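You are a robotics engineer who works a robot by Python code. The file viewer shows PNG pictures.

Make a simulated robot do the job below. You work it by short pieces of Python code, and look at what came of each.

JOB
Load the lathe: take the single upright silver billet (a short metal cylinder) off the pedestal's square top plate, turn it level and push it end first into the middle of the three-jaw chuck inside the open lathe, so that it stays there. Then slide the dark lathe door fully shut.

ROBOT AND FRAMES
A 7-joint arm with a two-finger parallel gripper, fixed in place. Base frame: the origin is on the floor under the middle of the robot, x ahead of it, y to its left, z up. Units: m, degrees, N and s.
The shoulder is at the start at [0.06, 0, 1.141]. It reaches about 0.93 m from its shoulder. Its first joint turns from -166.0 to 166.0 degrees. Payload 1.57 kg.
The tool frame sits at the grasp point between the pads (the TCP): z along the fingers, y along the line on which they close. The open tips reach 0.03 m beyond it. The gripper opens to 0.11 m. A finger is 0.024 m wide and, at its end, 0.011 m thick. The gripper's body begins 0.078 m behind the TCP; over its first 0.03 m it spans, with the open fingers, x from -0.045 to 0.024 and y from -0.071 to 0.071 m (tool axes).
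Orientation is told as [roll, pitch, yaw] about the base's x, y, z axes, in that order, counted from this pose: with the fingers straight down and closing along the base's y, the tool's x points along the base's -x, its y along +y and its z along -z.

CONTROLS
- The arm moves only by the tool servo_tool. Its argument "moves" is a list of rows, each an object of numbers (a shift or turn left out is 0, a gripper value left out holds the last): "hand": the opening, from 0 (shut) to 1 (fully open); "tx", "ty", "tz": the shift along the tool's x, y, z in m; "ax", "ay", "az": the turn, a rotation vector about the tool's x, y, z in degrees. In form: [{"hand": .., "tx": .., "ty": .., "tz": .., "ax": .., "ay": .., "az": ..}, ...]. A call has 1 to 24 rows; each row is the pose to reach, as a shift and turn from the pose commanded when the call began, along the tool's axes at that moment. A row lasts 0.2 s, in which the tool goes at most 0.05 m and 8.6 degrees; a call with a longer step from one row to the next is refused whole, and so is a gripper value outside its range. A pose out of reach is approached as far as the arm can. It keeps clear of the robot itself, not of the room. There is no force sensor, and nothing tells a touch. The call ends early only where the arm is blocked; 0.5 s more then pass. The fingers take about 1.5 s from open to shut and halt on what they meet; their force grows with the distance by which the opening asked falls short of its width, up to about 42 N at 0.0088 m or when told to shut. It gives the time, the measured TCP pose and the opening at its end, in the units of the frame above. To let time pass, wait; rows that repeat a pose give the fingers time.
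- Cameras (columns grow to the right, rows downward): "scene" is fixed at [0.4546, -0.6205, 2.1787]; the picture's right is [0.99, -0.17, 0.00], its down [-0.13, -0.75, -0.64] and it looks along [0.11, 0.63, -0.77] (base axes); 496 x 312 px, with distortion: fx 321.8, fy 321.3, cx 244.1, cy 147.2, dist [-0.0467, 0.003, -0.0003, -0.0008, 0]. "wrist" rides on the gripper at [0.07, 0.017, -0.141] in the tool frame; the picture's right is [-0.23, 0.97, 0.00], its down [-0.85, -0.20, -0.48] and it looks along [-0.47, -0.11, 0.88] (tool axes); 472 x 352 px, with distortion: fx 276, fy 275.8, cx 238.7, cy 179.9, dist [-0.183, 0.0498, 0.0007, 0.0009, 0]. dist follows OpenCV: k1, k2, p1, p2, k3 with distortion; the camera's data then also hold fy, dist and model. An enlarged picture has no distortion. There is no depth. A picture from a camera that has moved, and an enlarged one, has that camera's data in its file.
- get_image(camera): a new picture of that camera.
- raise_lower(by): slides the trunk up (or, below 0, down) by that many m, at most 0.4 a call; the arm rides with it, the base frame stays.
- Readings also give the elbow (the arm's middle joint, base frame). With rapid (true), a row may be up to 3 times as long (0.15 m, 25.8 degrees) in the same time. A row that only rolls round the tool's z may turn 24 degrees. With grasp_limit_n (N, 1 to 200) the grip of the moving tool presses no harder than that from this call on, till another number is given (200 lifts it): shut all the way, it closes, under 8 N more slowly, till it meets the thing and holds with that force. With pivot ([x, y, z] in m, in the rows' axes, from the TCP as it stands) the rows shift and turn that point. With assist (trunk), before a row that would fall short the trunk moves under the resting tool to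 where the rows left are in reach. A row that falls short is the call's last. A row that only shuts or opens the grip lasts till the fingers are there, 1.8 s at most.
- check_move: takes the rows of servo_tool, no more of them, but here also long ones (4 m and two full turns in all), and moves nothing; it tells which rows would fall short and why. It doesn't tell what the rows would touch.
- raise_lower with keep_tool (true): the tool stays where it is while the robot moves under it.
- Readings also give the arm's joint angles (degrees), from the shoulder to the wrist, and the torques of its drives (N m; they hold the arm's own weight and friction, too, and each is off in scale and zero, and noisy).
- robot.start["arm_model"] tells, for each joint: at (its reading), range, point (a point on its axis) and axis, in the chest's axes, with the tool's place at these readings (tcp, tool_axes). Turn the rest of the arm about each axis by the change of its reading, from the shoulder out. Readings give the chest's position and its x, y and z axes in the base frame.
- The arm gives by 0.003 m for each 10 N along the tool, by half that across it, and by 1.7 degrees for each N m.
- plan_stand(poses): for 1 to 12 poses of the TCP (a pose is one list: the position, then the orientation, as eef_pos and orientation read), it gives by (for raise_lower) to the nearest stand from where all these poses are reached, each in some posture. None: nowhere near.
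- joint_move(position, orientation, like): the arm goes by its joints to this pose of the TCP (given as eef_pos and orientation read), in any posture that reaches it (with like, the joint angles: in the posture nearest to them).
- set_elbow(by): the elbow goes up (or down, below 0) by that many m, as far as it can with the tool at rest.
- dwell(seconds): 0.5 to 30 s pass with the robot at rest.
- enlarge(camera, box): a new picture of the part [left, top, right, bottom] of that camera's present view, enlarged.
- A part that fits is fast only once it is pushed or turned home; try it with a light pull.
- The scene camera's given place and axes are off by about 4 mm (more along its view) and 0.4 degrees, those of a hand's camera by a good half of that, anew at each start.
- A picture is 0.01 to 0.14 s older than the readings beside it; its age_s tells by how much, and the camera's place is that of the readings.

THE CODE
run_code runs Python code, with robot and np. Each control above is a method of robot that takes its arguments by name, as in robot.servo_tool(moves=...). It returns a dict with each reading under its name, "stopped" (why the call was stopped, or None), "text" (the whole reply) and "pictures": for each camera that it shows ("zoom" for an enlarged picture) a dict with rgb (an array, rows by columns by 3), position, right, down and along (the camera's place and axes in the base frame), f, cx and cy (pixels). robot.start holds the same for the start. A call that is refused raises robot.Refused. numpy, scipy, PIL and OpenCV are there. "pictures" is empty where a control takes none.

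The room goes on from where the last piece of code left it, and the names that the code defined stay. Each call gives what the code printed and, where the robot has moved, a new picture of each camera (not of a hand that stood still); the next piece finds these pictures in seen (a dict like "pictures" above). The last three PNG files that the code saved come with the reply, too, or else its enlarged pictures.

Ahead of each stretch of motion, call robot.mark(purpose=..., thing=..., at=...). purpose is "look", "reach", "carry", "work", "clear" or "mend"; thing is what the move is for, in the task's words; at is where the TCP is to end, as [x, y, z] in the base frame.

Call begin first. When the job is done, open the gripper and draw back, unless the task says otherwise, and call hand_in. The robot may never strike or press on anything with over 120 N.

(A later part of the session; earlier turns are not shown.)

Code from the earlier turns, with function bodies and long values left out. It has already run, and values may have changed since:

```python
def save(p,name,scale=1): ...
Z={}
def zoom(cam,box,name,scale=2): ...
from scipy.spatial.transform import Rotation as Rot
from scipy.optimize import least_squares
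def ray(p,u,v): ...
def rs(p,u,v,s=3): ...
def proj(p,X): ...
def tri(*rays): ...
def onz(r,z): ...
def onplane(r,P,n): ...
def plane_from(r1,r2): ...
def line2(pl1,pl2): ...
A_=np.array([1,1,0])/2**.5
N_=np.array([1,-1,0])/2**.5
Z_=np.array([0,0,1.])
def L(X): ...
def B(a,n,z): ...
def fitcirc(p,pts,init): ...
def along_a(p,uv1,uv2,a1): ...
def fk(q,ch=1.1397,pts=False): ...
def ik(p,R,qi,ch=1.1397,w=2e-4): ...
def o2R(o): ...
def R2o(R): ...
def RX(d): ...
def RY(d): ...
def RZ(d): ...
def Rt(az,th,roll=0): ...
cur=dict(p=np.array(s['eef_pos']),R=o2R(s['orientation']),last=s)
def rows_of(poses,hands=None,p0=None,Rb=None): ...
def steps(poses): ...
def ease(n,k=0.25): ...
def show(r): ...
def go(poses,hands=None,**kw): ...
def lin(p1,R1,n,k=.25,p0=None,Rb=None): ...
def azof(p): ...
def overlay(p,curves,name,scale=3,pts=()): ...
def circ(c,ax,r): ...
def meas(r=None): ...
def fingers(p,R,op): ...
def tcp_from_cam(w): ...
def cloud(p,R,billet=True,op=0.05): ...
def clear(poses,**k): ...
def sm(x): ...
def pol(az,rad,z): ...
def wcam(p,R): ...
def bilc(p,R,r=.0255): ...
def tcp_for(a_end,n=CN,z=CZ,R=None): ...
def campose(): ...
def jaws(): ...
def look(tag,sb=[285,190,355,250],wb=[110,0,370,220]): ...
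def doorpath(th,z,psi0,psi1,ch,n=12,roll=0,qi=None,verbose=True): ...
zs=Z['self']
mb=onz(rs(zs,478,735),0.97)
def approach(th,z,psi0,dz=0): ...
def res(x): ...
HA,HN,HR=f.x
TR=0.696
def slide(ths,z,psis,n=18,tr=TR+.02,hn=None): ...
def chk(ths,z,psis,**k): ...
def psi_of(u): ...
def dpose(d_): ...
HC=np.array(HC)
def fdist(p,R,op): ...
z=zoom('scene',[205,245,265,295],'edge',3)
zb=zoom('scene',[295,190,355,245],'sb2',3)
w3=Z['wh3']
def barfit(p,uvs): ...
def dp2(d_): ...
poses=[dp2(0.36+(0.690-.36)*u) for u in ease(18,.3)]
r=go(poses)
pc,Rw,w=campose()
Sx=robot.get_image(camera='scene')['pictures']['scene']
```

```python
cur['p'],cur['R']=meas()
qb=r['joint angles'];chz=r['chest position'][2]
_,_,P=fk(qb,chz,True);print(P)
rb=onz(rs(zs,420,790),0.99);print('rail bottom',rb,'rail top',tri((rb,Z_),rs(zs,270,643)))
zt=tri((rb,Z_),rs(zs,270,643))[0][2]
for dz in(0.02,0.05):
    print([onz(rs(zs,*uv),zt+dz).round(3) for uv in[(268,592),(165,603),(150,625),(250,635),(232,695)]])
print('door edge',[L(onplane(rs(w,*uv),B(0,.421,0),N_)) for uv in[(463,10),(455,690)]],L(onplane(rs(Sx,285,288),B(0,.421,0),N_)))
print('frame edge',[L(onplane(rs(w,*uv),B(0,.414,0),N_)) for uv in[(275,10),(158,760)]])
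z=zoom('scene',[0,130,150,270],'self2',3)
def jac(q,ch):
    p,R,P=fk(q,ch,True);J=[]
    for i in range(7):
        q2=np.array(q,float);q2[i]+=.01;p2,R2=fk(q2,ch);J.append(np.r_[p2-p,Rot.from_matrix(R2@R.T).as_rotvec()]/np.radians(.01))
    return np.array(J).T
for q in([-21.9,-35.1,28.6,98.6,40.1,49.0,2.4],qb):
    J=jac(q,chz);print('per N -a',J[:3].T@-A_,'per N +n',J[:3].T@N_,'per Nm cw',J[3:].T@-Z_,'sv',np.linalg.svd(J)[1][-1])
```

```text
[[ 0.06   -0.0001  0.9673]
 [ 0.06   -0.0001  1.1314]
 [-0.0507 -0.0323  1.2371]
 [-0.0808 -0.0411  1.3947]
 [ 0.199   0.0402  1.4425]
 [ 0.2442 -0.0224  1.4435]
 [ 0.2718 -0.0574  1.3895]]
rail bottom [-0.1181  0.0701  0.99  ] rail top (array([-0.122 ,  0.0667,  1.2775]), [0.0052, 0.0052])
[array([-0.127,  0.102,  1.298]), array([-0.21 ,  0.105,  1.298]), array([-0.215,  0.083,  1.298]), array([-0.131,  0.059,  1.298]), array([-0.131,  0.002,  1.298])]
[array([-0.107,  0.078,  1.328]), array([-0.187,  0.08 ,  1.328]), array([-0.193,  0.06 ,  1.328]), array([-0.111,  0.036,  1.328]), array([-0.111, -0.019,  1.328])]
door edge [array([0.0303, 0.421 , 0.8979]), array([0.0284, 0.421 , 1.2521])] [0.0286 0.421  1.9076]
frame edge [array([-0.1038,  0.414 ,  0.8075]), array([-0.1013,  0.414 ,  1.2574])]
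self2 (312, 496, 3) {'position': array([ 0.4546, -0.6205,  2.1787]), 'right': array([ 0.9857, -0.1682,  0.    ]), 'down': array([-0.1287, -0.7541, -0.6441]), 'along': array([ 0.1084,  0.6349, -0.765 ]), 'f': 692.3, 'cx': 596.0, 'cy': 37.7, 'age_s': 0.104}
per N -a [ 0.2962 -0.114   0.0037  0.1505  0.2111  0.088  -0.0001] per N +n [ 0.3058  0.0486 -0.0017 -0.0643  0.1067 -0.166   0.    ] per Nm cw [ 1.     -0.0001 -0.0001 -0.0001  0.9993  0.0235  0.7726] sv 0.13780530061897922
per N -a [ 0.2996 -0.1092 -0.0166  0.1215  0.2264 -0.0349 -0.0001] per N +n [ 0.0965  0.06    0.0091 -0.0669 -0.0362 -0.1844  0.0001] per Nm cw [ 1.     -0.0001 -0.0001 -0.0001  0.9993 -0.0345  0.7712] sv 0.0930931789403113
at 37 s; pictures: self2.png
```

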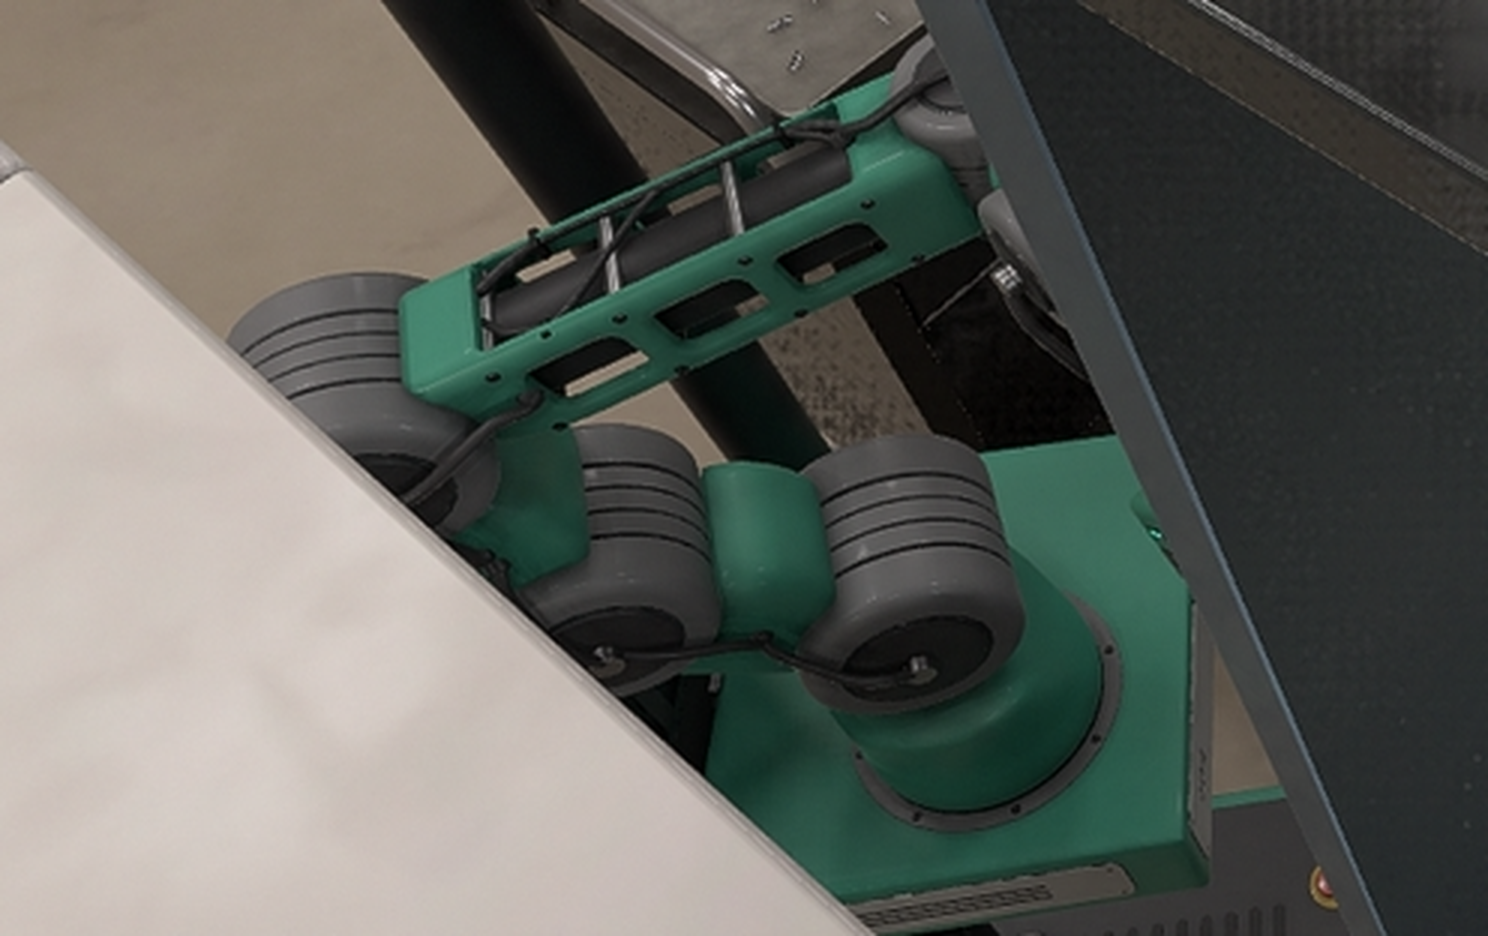

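```python
a_now=L(cur['p'])[0]
def last(th1,psi1,z1,n=10,a1=-0.005,k=1.0):
    out=[]
    for u in np.linspace(0,1,n+1)[1:]:
        v=min(1,u*k)
        out.append((B(a_now+(a1-a_now)*u,.343,1.256+(z1-1.256)*v),Rt(45-(96.9+(psi1-96.9)*u),50.5+(th1-50.5)*v)))
    return out
for th1,psi1,z1,k in[(50,123,1.256,1),(58,120,1.27,3),(62,115,1.278,3),(62,108,1.278,3),(66,108,1.285,3)]:
    PP=last(th1,psi1,z1,k=k);q=qb;rowsP=[]
    print(th1,psi1,z1,robot.check_move(moves=rows_of(PP))['text'][:120])
    for i,(p,R) in enumerate(PP):
        q,e,er=ik(p,R,q,chz);_,_,P=fk(q,chz,True)
        if i in(0,2,5,9): print('   ',q.round(0),'J3',P[2].round(3),'J4',P[3].round(3),'mast',np.linalg.norm(P[3][:2]-mb[:2]).round(3),'hand',fdist(B(HA,HN,p[2]),R,.030))
bk=-np.array([np.cos(np.radians(16)),np.sin(np.radians(16)),0])
print(robot.check_move(moves=rows_of([(cur['p']+bk*d_,cur['R']) for d_ in np.arange(1,9)*.01]))['text'])
```

```text
50 123 1.256 every row is in reach
    [-15. -48.  23. 113.  72.  51.  -3.] J3 [-0.052 -0.029  1.237] J4 [-0.083 -0.038  1.394] mast 0.175 hand [0.0015 0.0015 0.0282]
    [-11. -48.  22. 113.  74.  51.  -4.] J3 [-0.054 -0.023  1.236] J4 [-0.089 -0.03   1.392] mast 0.168 hand [0.0015 0.0015 0.0281]
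    [ -5. -49.  22. 114.  76.  51.  -4.] J3 [-0.057 -0.01   1.234] J4 [-0.095 -0.013  1.39 ] mast 0.152 hand [0.0015 0.0015 0.0277]
    [  7. -49.  23. 114.  74.  51.  -4.] J3 [-0.057  0.015  1.234] J4 [-0.094  0.019  1.39 ] mast 0.12 hand [0.0015 0.0015 0.0269]
58 120 1.27 every row is in reach
    [-12. -46.  22. 111.  70.  54.  -5.] J3 [-0.05  -0.024  1.24 ] J4 [-0.08  -0.03   1.398] mast 0.167 hand [0.0015 0.0015 0.029 ]
    [ -3. -43.  20. 107.  71.  60. -10.] J3 [-0.047 -0.006  1.245] J4 [-0.074 -0.008  1.404] mast 0.146 hand [0.001  0.0015 0.0308]
    [  5. -44.  20. 107.  71.  61. -12.] J3 [-0.048  0.009  1.245] J4 [-0.077  0.012  1.402] mast 0.126 hand [0.0005 0.0015 0.0307]
    [ 18. -45.  20. 107.  68.  61. -12.] J3 [-0.044  0.033  1.243] J4 [-0.073  0.042  1.401] mast 0.095 hand [-0.0001  0.0015  0.0295]
62 115 1.278 every row is in reach
    [-10. -45.  22. 110.  70.  56.  -7.] J3 [-0.05  -0.02   1.241] J4 [-0.079 -0.026  1.399] mast 0.163 hand [0.0014 0.0015 0.0295]
    [  1. -40.  19. 104.  69.  64. -15.] J3 [-0.041  0.002  1.25 ] J4 [-0.065  0.002  1.409] mast 0.136 hand [0.0006 0.0015 0.0334]
    [ 11. -41.  18. 104.  68.  66. -17.] J3 [-0.041  0.019  1.249] J4 [-0.067  0.024  1.408] mast 0.114 hand [-0.0001  0.0015  0.0339]
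    [ 25. -43.  20. 104.  61.  68. -17.] J3 [-0.038  0.045  1.245] J4 [-0.063  0.056  1.403] mast 0.082 hand [-0.0009  0.0015  0.0331]
62 108 1.278 would fall short: row 10 (row 10: the arm would meet the robot's body; short by 0.01 m and 1.0 degrees; the last pose is
    [-10. -46.  22. 110.  69.  56.  -7.] J3 [-0.051 -0.02   1.24 ] J4 [-0.081 -0.025  1.398] mast 0.163 hand [0.0014 0.0015 0.0296]
    [  2. -42.  19. 105.  66.  65. -15.] J3 [-0.044  0.004  1.248] J4 [-0.07   0.005  1.407] mast 0.133 hand [0.0007 0.0015 0.0335]
    [ 14. -44.  20. 105.  61.  68. -18.] J3 [-0.045  0.025  1.244] J4 [-0.075  0.032  1.402] mast 0.105 hand [0.0003 0.0015 0.0342]
    [ 32. -49.  24. 104.  47.  70. -17.] J3 [-0.04   0.062  1.234] J4 [-0.067  0.078  1.392] mast 0.061 hand [-0.0001  0.0015  0.0339]
66 108 1.285 would fall short: row 10 (row 10: the arm would meet the robot's body; short by 0.012 m and 1.0 degrees; the last pose i
    [ -9. -45.  21. 109.  68.  57.  -8.] J3 [-0.049 -0.017  1.242] J4 [-0.078 -0.021  1.4  ] mast 0.159 hand [0.0014 0.0015 0.0301]
    [  5. -37.  17. 102.  68.  69. -19.] J3 [-0.035  0.008  1.256] J4 [-0.054  0.01   1.415] mast 0.129 hand [0.0004 0.0015 0.0357]
    [ 16. -39.  17. 101.  64.  72. -23.] J3 [-0.034  0.027  1.254] J4 [-0.055  0.033  1.413] mast 0.106 hand [-0.0002  0.0015  0.0367]
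    [ 33. -44.  23. 100.  51.  75. -22.] J3 [-0.031  0.058  1.245] J4 [-0.049  0.07   1.404] mast 0.073 hand [-0.0008  0.0015  0.0364]
would fall short: row 5, 6, 7, 8 (row 5: the arm would meet the robot's body; short by 0.01 m and 0.0 degrees; the last pose is in reach with the trunk moved by -0.3 m; with assist the robot looks for a place from which the rows are in reach)
at 37 s; pictures: scene, wrist
```

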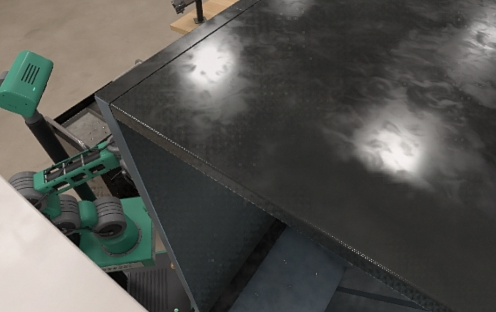

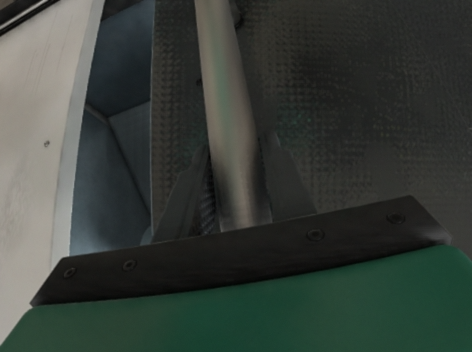

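```python
def lp(a):
    u=(a_now-a)/(a_now-0.003);v=min(1,u*2.2);uu=min(u,1.0)
    return (B(a,.343,1.256+.009*v),Rt(45-(96.9+(122-96.9)*uu),50.5+5.5*v))
print(robot.check_move(moves=rows_of([lp(a) for a in np.linspace(a_now-.01,-0.02,16)]))['text'])
robot.mark(purpose='work',thing='lathe door',at=lp(0.005)[0].round(4).tolist())
poses=[lp(a_now-(a_now-0.06)*u) for u in ease(9,.25)]
r=go(poses,grasp_limit_n=14)
pc,Rw,w=campose();print(L(pc));save(w,'wx.png',3)
```

```text
every row is in reach
steps (np.float64(0.011708239753374176), np.float64(2.3819810619351194)) 9
clock: 39.1
eef_pos: [0.2912, -0.1948, 1.2612]
orientation: [-0.5, -34.0, -64.8]
opening: 0.0298
joint angles: [-0.5, -44.4, 20.5, 109.4, 72.7, 57.6, -8.5]
joint torques: [4.42, -4.46, -9.12, -10.67, 1.76, -3.08, 0.25]
elbow: [-0.0809, -0.0012, 1.4023]
joints allow a turn about the tool's z of: [70.0, -160.0]
trunk travel left (down, up): [-0.538, 0.052]
chest position: [0.0, 0.001, 1.131]
chest axes: [[1.0, -0.0004, -0.0012], [0.0004, 1.0, -0.0012], [0.0012, 0.0012, 1.0]]
L [0.0682 0.3437 1.2612] err [ 0.0062  0.0053 -0.0038] rot err [-0.1711  0.3776  1.3635] stopped None
[0.0645 0.3417 1.2607]
at 39 s; pictures: scene, wrist, wx.png
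```

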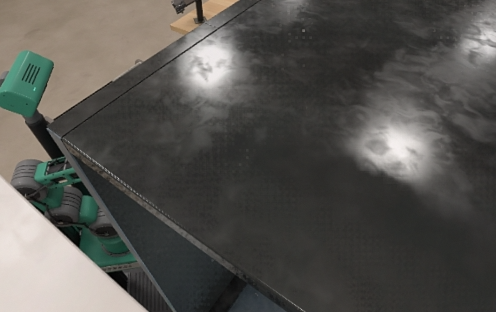

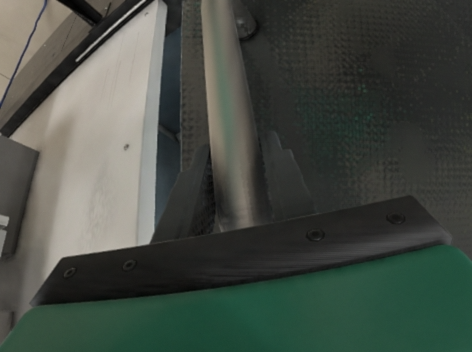

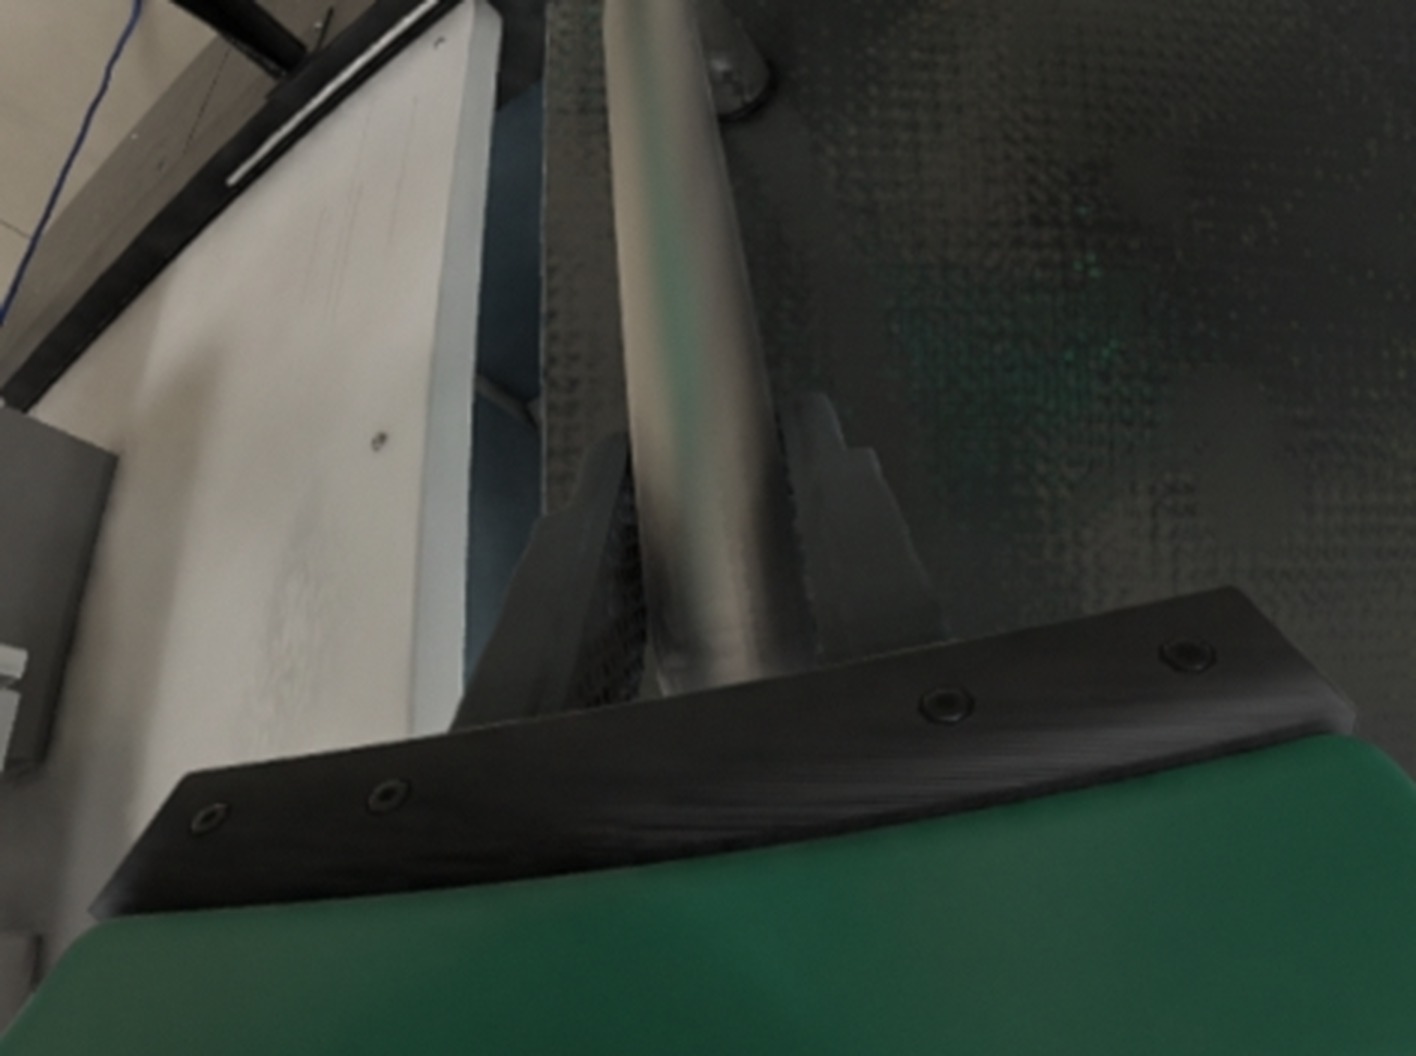

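```python
def gap(w,de,fe):
    a=[L(onplane(rs(w,*uv),B(0,.421,0),N_)) for uv in de];b=[L(onplane(rs(w,*uv),B(0,.414,0),N_)) for uv in fe];print('door',a,'frame',b)
gap(w,[(546,10),(542,500)],[(470,60),(410,720)])
print('frame back edge',[L(onplane(rs(w,*uv),B(-.103,0,0),A_)) for uv in[(497,60),(464,690)]])
print('panel',[L(onplane(rs(w,*uv),B(0,.414,0),N_)) for uv in[(118,457),(45,765)]])
z=zoom('scene',[10,100,110,200],'gap',3)
print(L(onplane(ray(seen['scene'],48,124),B(0,.421,0),N_)))
```

```text
door [array([-0.0442,  0.421 ,  0.815 ]), array([-0.0446,  0.421 ,  1.1758])] frame [array([-0.1013,  0.414 ,  0.8237]), array([-0.1052,  0.414 ,  1.2473])]
frame back edge [array([-0.103 ,  0.4389,  0.7881]), array([-0.103 ,  0.4386,  1.2308])]
panel [array([-0.4847,  0.414 ,  0.9548]), array([-0.483 ,  0.414 ,  1.1969])]
gap (312, 496, 3) {'position': array([ 0.4546, -0.6205,  2.1787]), 'right': array([ 0.9857, -0.1682,  0.    ]), 'down': array([-0.1287, -0.7541, -0.6441]), 'along': array([ 0.1084,  0.6349, -0.765 ]), 'f': 976.7, 'cx': 817.0, 'cy': 146.8, 'age_s': 0.085}
[-0.0378  0.421   1.9112]
at 39 s; pictures: gap.png
```

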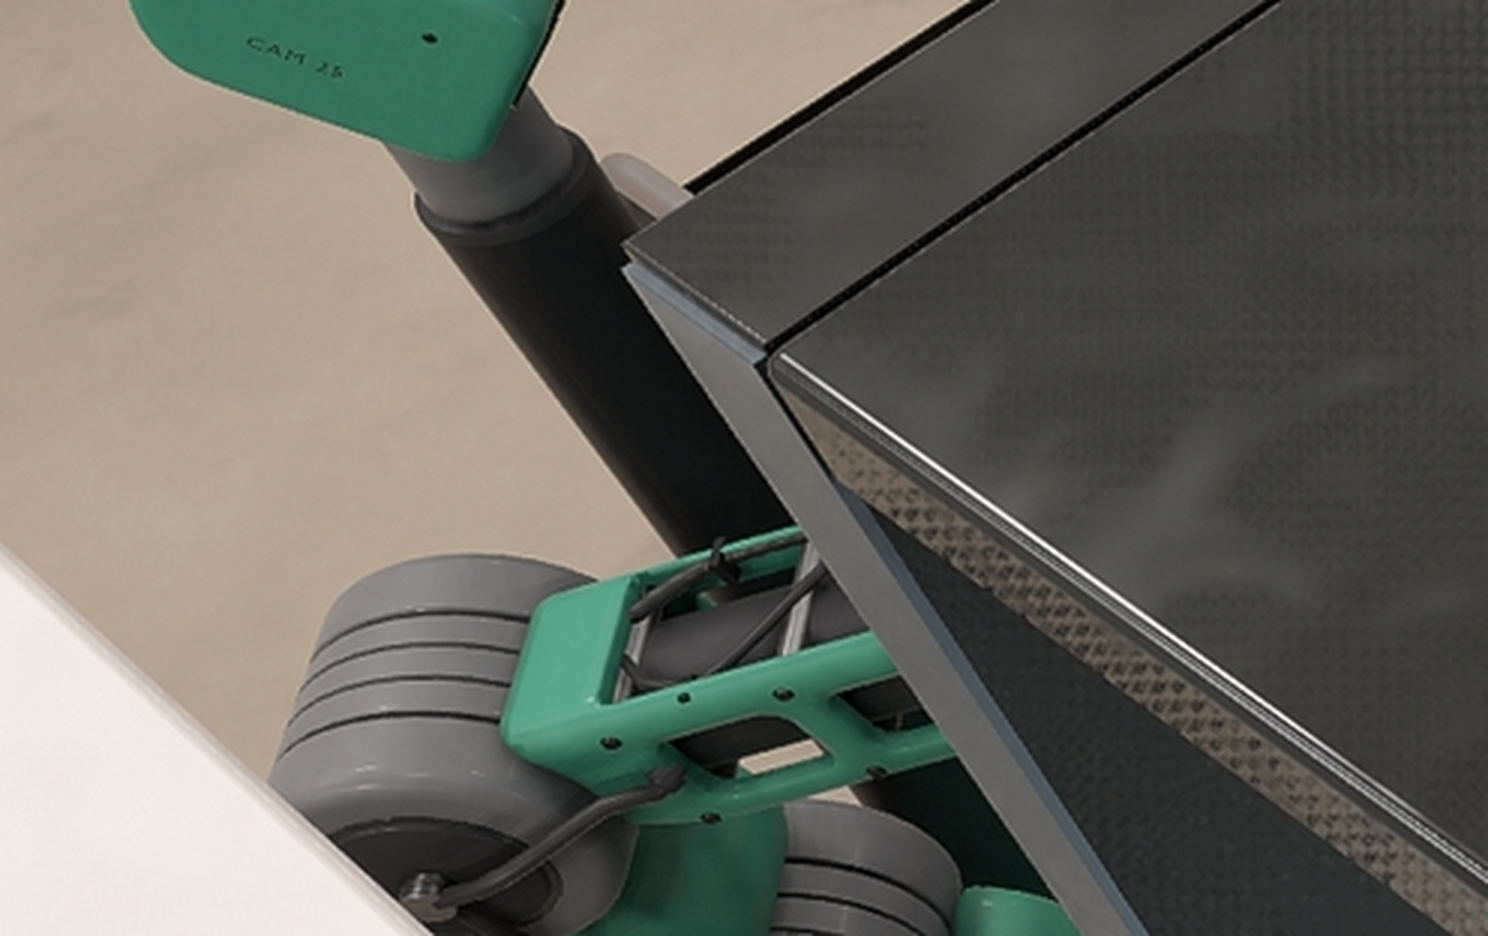

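```python
poses=[lp(a) for a in(0.056,0.047,0.036,0.025,0.015,0.008,0.003,-0.001,-0.004)]
r=go(poses)
pc,Rw,w=campose();print(L(pc));save(w,'wx.png',3)
z=zoom('scene',[0,120,110,230],'gap2',3)
```

```text
steps (np.float64(0.011), np.float64(2.0373043120863423)) 9
clock: 41.3
eef_pos: [0.2457, -0.2412, 1.2623]
orientation: [-1.1, -34.3, -74.9]
opening: 0.03
joint angles: [12.5, -44.6, 20.5, 109.4, 71.1, 57.6, -9.5]
joint torques: [4.31, -2.5, -7.99, -9.65, 1.74, -2.85, 0.5]
elbow: [-0.0751, 0.0261, 1.4031]
joints allow a turn about the tool's z of: [0.0, -160.0]
trunk travel left (down, up): [-0.538, 0.052]
chest position: [-0.0003, 0.0009, 1.131]
chest axes: [[1.0, 0.0, -0.0009], [0.0, 1.0, -0.001], [0.0009, 0.001, 1.0]]
L [0.0032 0.3443 1.2623] err [ 0.006   0.0042 -0.0027] rot err [-0.512   0.8103  1.4825] stopped None
[0.0031 0.3405 1.2617]
gap2 (312, 496, 3) {'position': array([ 0.4546, -0.6205,  2.1787]), 'right': array([ 0.9857, -0.1682,  0.    ]), 'down': array([-0.1287, -0.7541, -0.6441]), 'along': array([ 0.1084,  0.6349, -0.765 ]), 'f': 884.1, 'cx': 761.1, 'cy': 76.5, 'age_s': 0.09}
at 41 s; pictures: scene, wrist, wx.png, gap2.png
```

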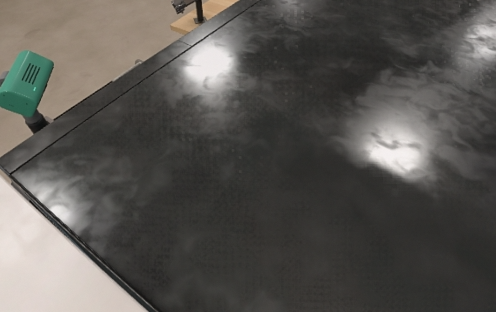

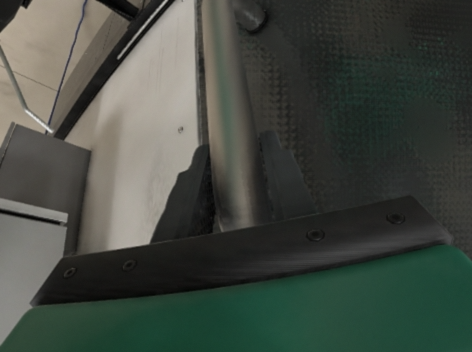

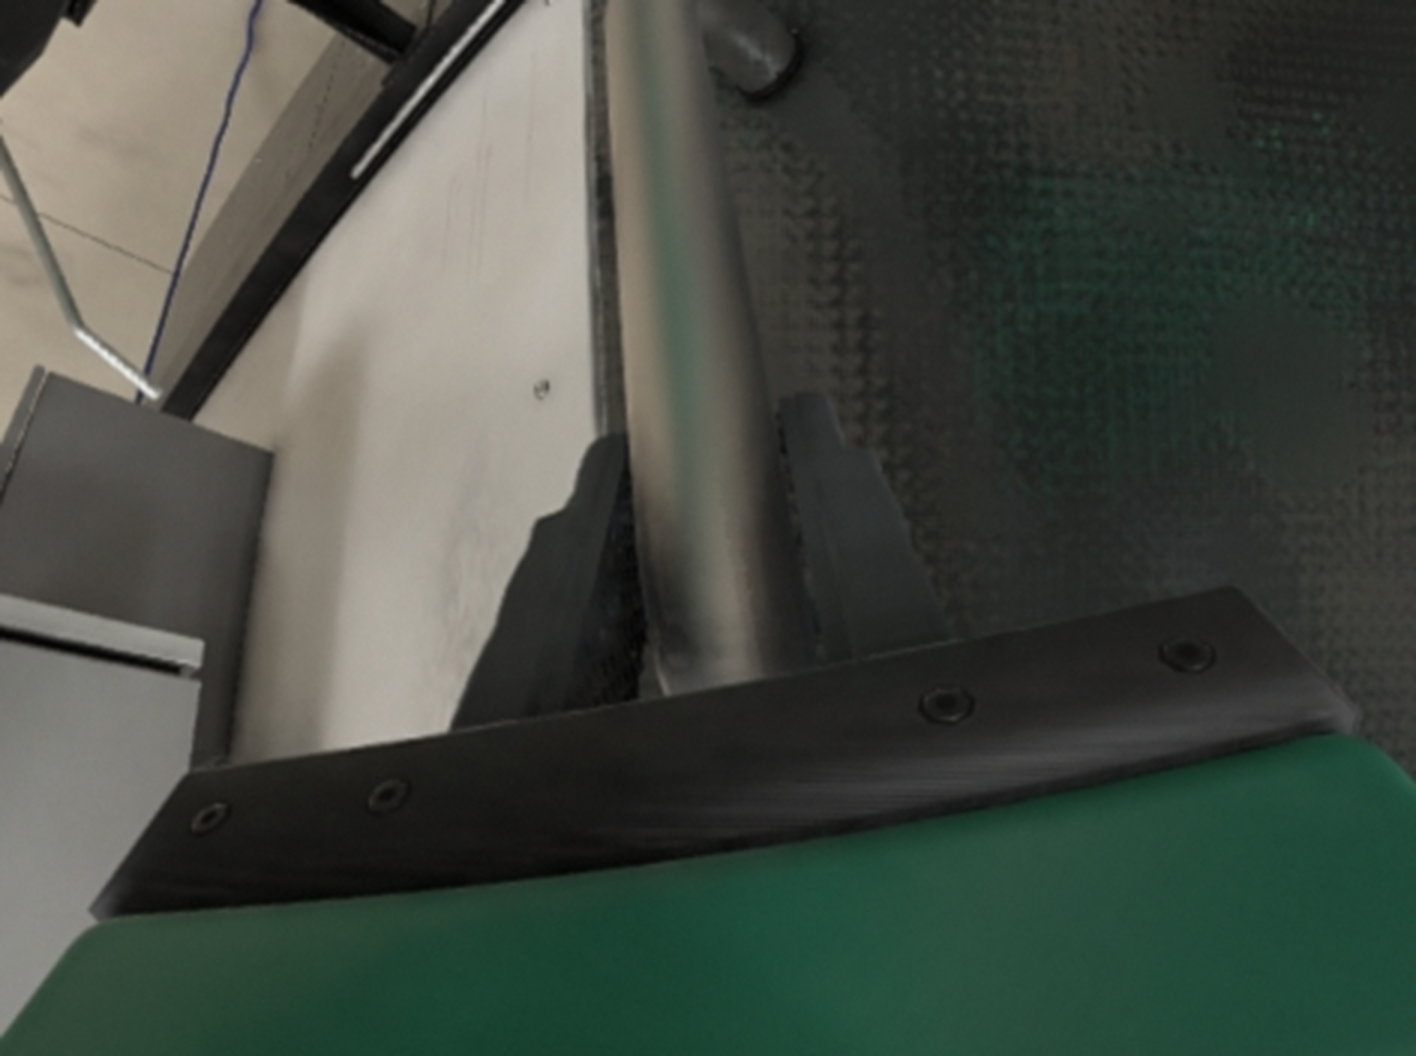

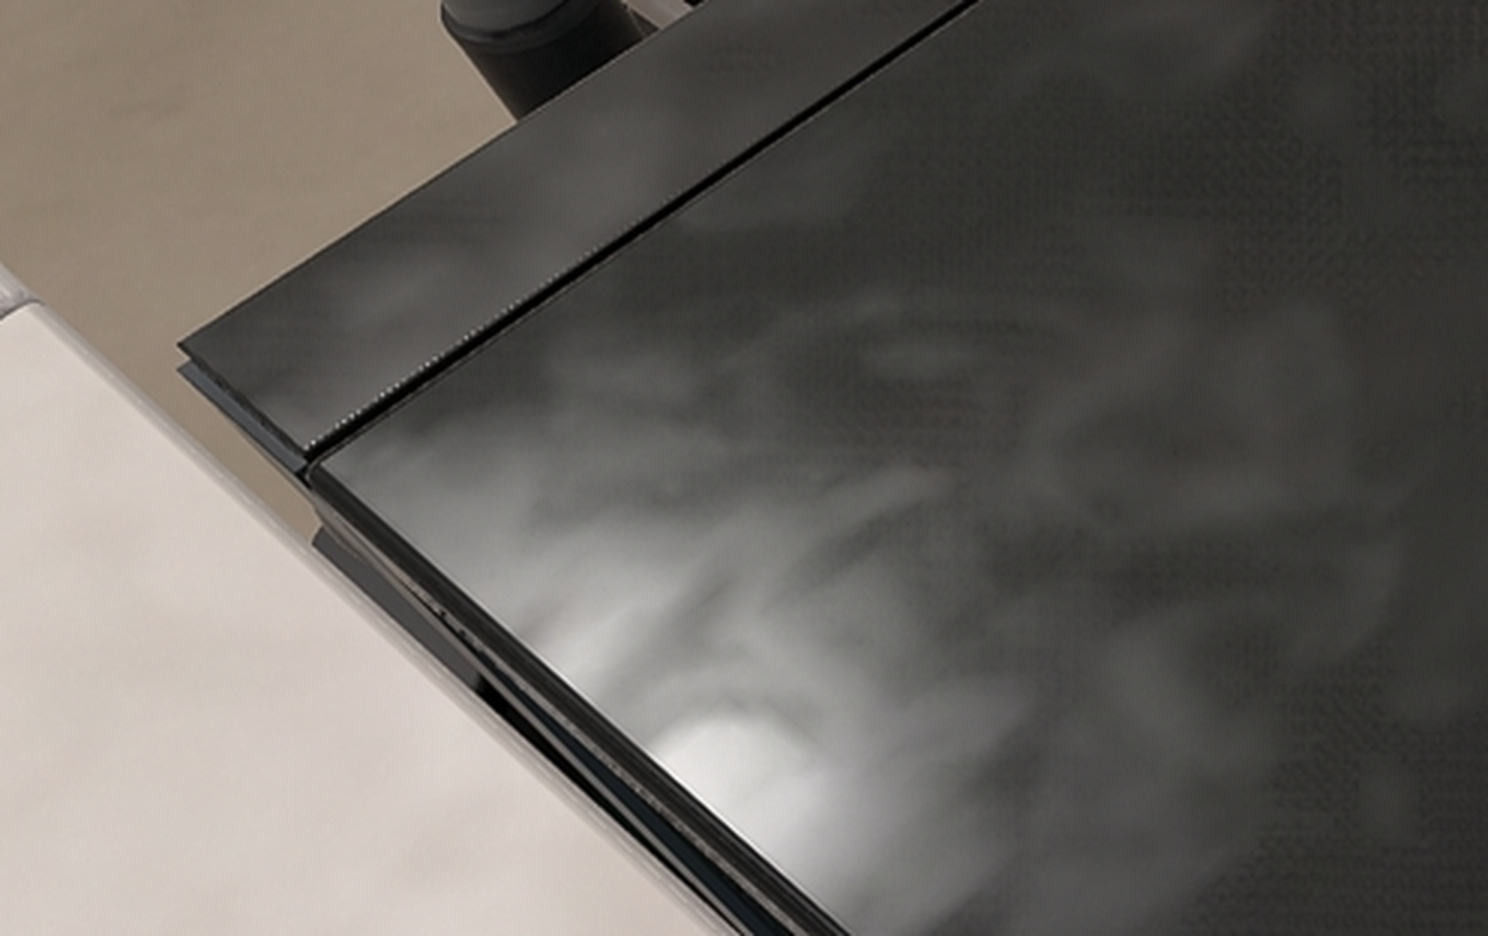

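```python
g=Z['gap2']
print('door top',[L(onz(rs(g,*uv),1.908)) for uv in[(178,345),(305,457),(820,925)]],'lower',L(onz(rs(g,178,369),1.90)))
print('frame top',[L(onz(rs(g,*uv),1.908)) for uv in[(40,300),(320,545),(745,930)]])
g1=Z['gap'];print('prev door top',L(onz(rs(g1,623,244),1.908)))
z=zoom('wrist',[170,20,240,150],'gap3',3)
z=zoom('scene',[20,200,150,312],'gap4',3)
```

```text
door top [array([-0.1038,  0.4184,  1.908 ]), array([-0.1038,  0.4488,  1.908 ]), array([-0.1048,  0.5552,  1.908 ])] lower [-0.1055  0.4122  1.9   ]
frame top [array([-0.1104,  0.3963,  1.908 ]), array([-0.1098,  0.4629,  1.908 ]), array([-0.1099,  0.5491,  1.908 ])]
prev door top [-0.0397  0.4183  1.908 ]
gap3 (351, 472, 3) {'position': array([ 0.2287, -0.1014,  1.3395]), 'right': array([0.9919, 0.059 , 0.1129]), 'down': array([-0.0721, -0.4702,  0.8797]), 'along': array([ 0.105 , -0.8806, -0.4621]), 'f': 676.0, 'cx': 325.5, 'cy': 424.2, 'age_s': 0.051}
gap4 (312, 496, 3) {'position': array([ 0.4546, -0.6205,  2.1787]), 'right': array([ 0.9857, -0.1682,  0.    ]), 'down': array([-0.1287, -0.7541, -0.6441]), 'along': array([ 0.1084,  0.6349, -0.765 ]), 'f': 850.2, 'cx': 679.0, 'cy': -140.4, 'age_s': 0.09}
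at 41 s; pictures: gap3.png, gap4.png
```

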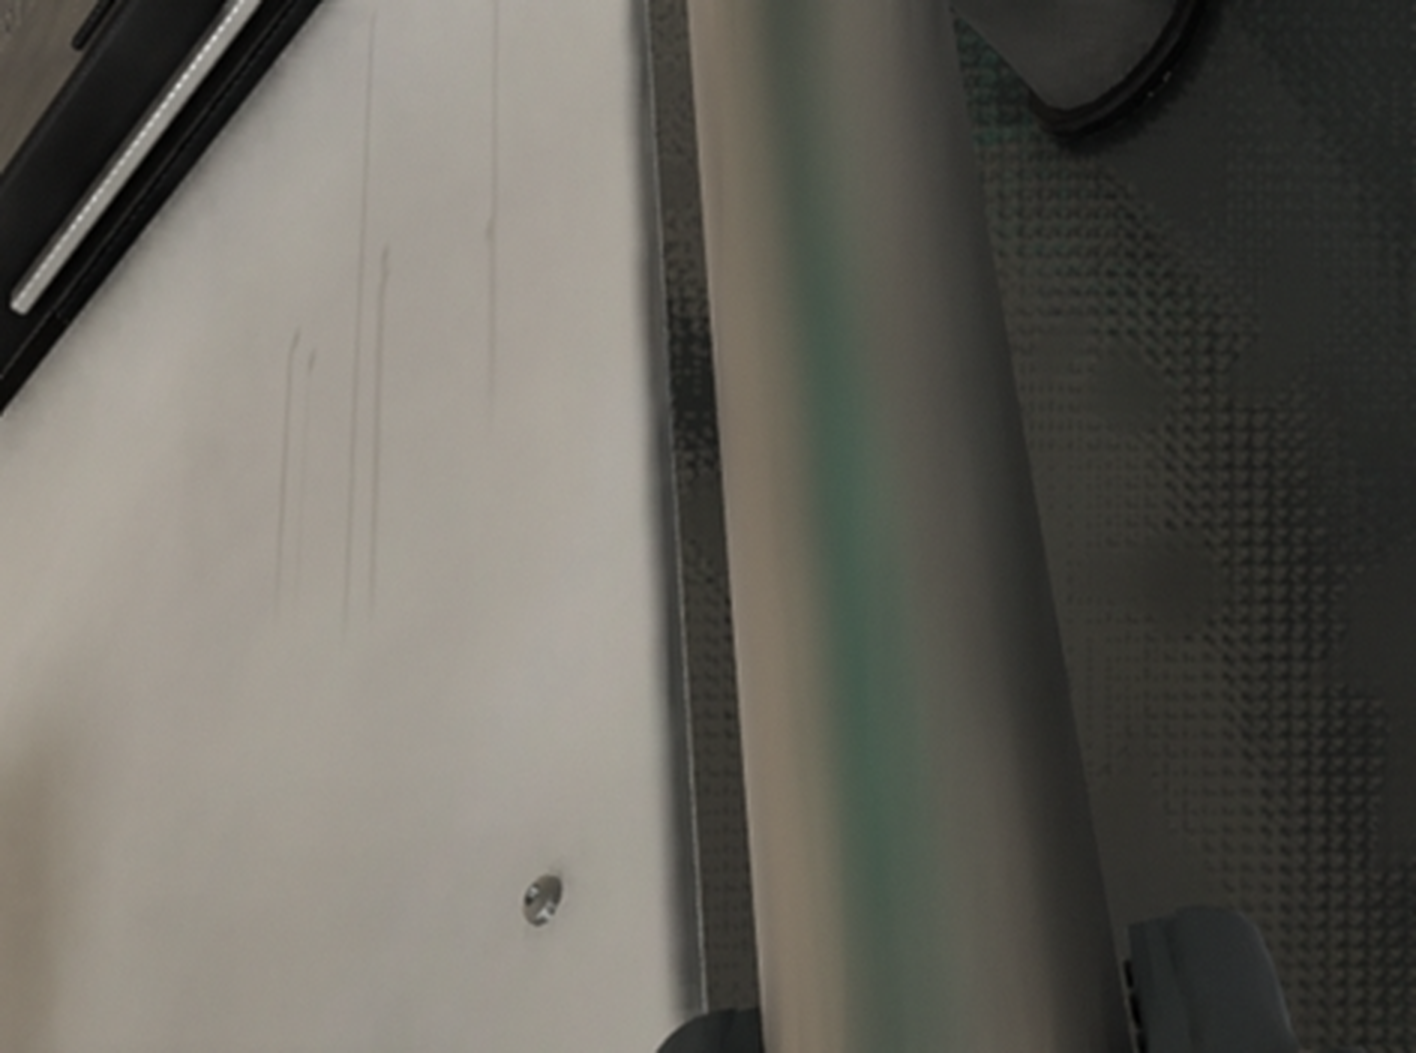

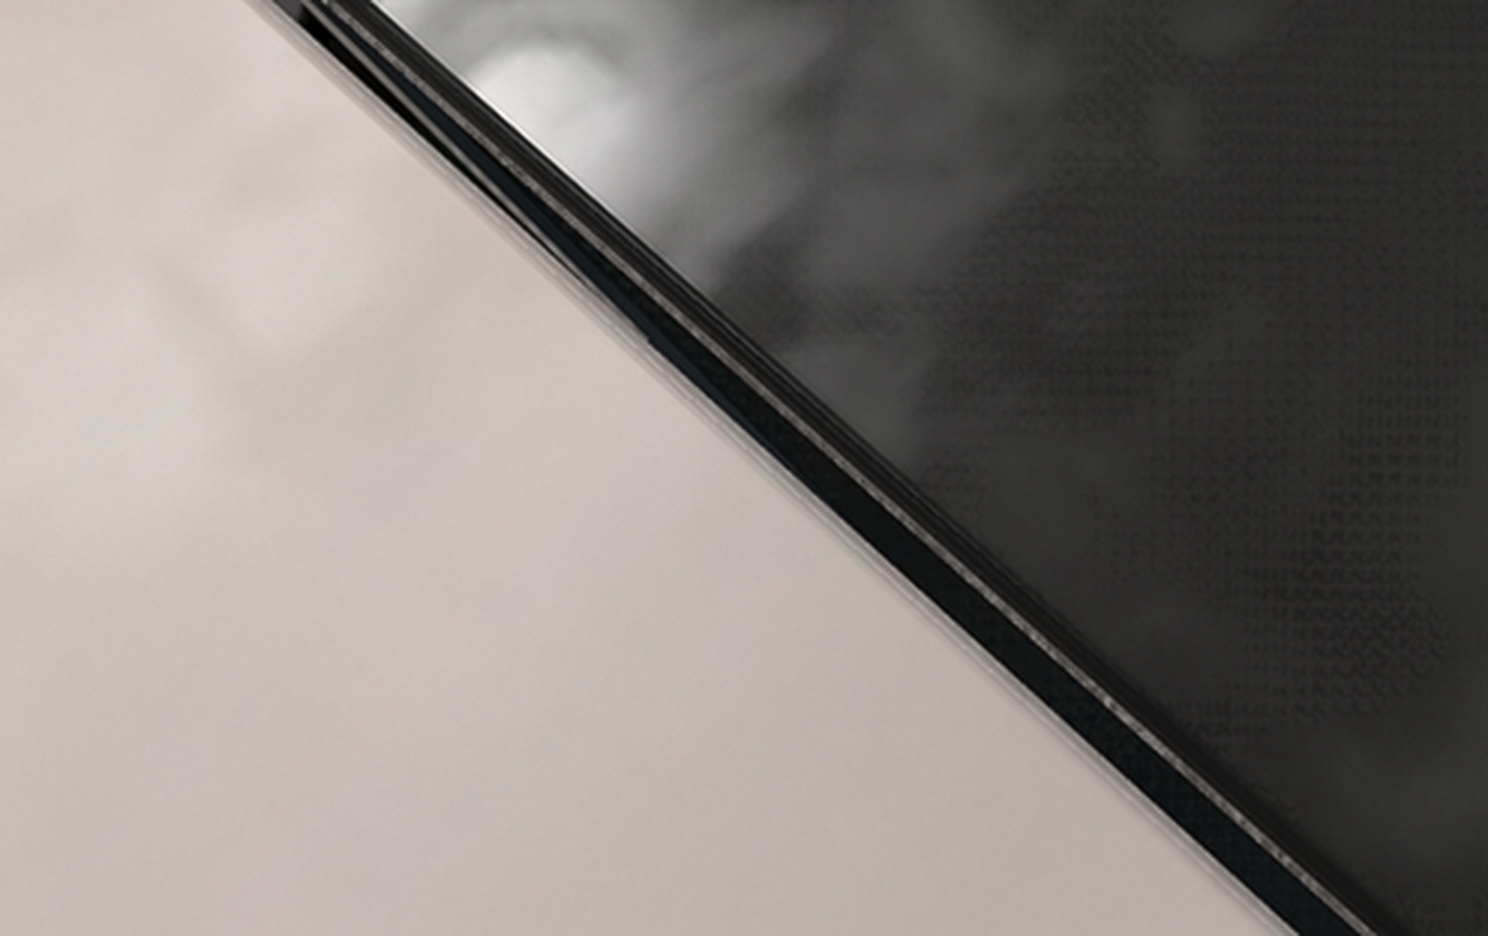

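```python
poses=[lp(a) for a in(-0.007,-0.0105,-0.014)]
print(robot.check_move(moves=rows_of(poses))['text'])
r=go(poses)
pc,Rw,w=campose();print(L(pc))
z=zoom('scene',[0,120,110,230],'gap5',3)
z=zoom('wrist',[170,20,240,150],'gap6',3)
```

```text
every row is in reach
steps (np.float64(0.003500000000000027), np.float64(0.0)) 3
clock: 42.4
eef_pos: [0.2462, -0.2429, 1.2622]
orientation: [-1.5, -34.4, -74.3]
opening: 0.03
joint angles: [14.5, -45.2, 20.7, 109.6, 69.3, 57.7, -10.1]
joint torques: [12.32, -4.5, -6.73, -7.01, 5.97, -5.11, 0.66]
elbow: [-0.0779, 0.036, 1.3995]
joints allow a turn about the tool's z of: [20.0, -160.0]
trunk travel left (down, up): [-0.538, 0.052]
chest position: [0.0036, 0.0033, 1.1324]
chest axes: [[1.0, 0.0019, -0.0032], [-0.0019, 1.0, -0.0031], [0.0032, 0.0031, 1.0]]
L [0.0023 0.3458 1.2622] err [ 0.0136  0.0095 -0.0028] rot err [-0.695   1.1028  1.8568] stopped None
[-0.0003  0.342   1.2609]
gap5 (312, 496, 3) {'position': array([ 0.4546, -0.6205,  2.1787]), 'right': array([ 0.9857, -0.1682,  0.    ]), 'down': array([-0.1287, -0.7541, -0.6441]), 'along': array([ 0.1084,  0.6349, -0.765 ]), 'f': 884.1, 'cx': 761.1, 'cy': 76.5, 'age_s': 0.083}
gap6 (351, 472, 3) {'position': array([ 0.2274, -0.1048,  1.3386]), 'right': array([0.9918, 0.0687, 0.1077]), 'down': array([-0.0636, -0.4655,  0.8828]), 'along': array([ 0.1108, -0.8824, -0.4573]), 'f': 676.0, 'cx': 325.5, 'cy': 424.2, 'age_s': 0.045}
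at 44 s; pictures: scene, wrist, gap5.png, gap6.png
```

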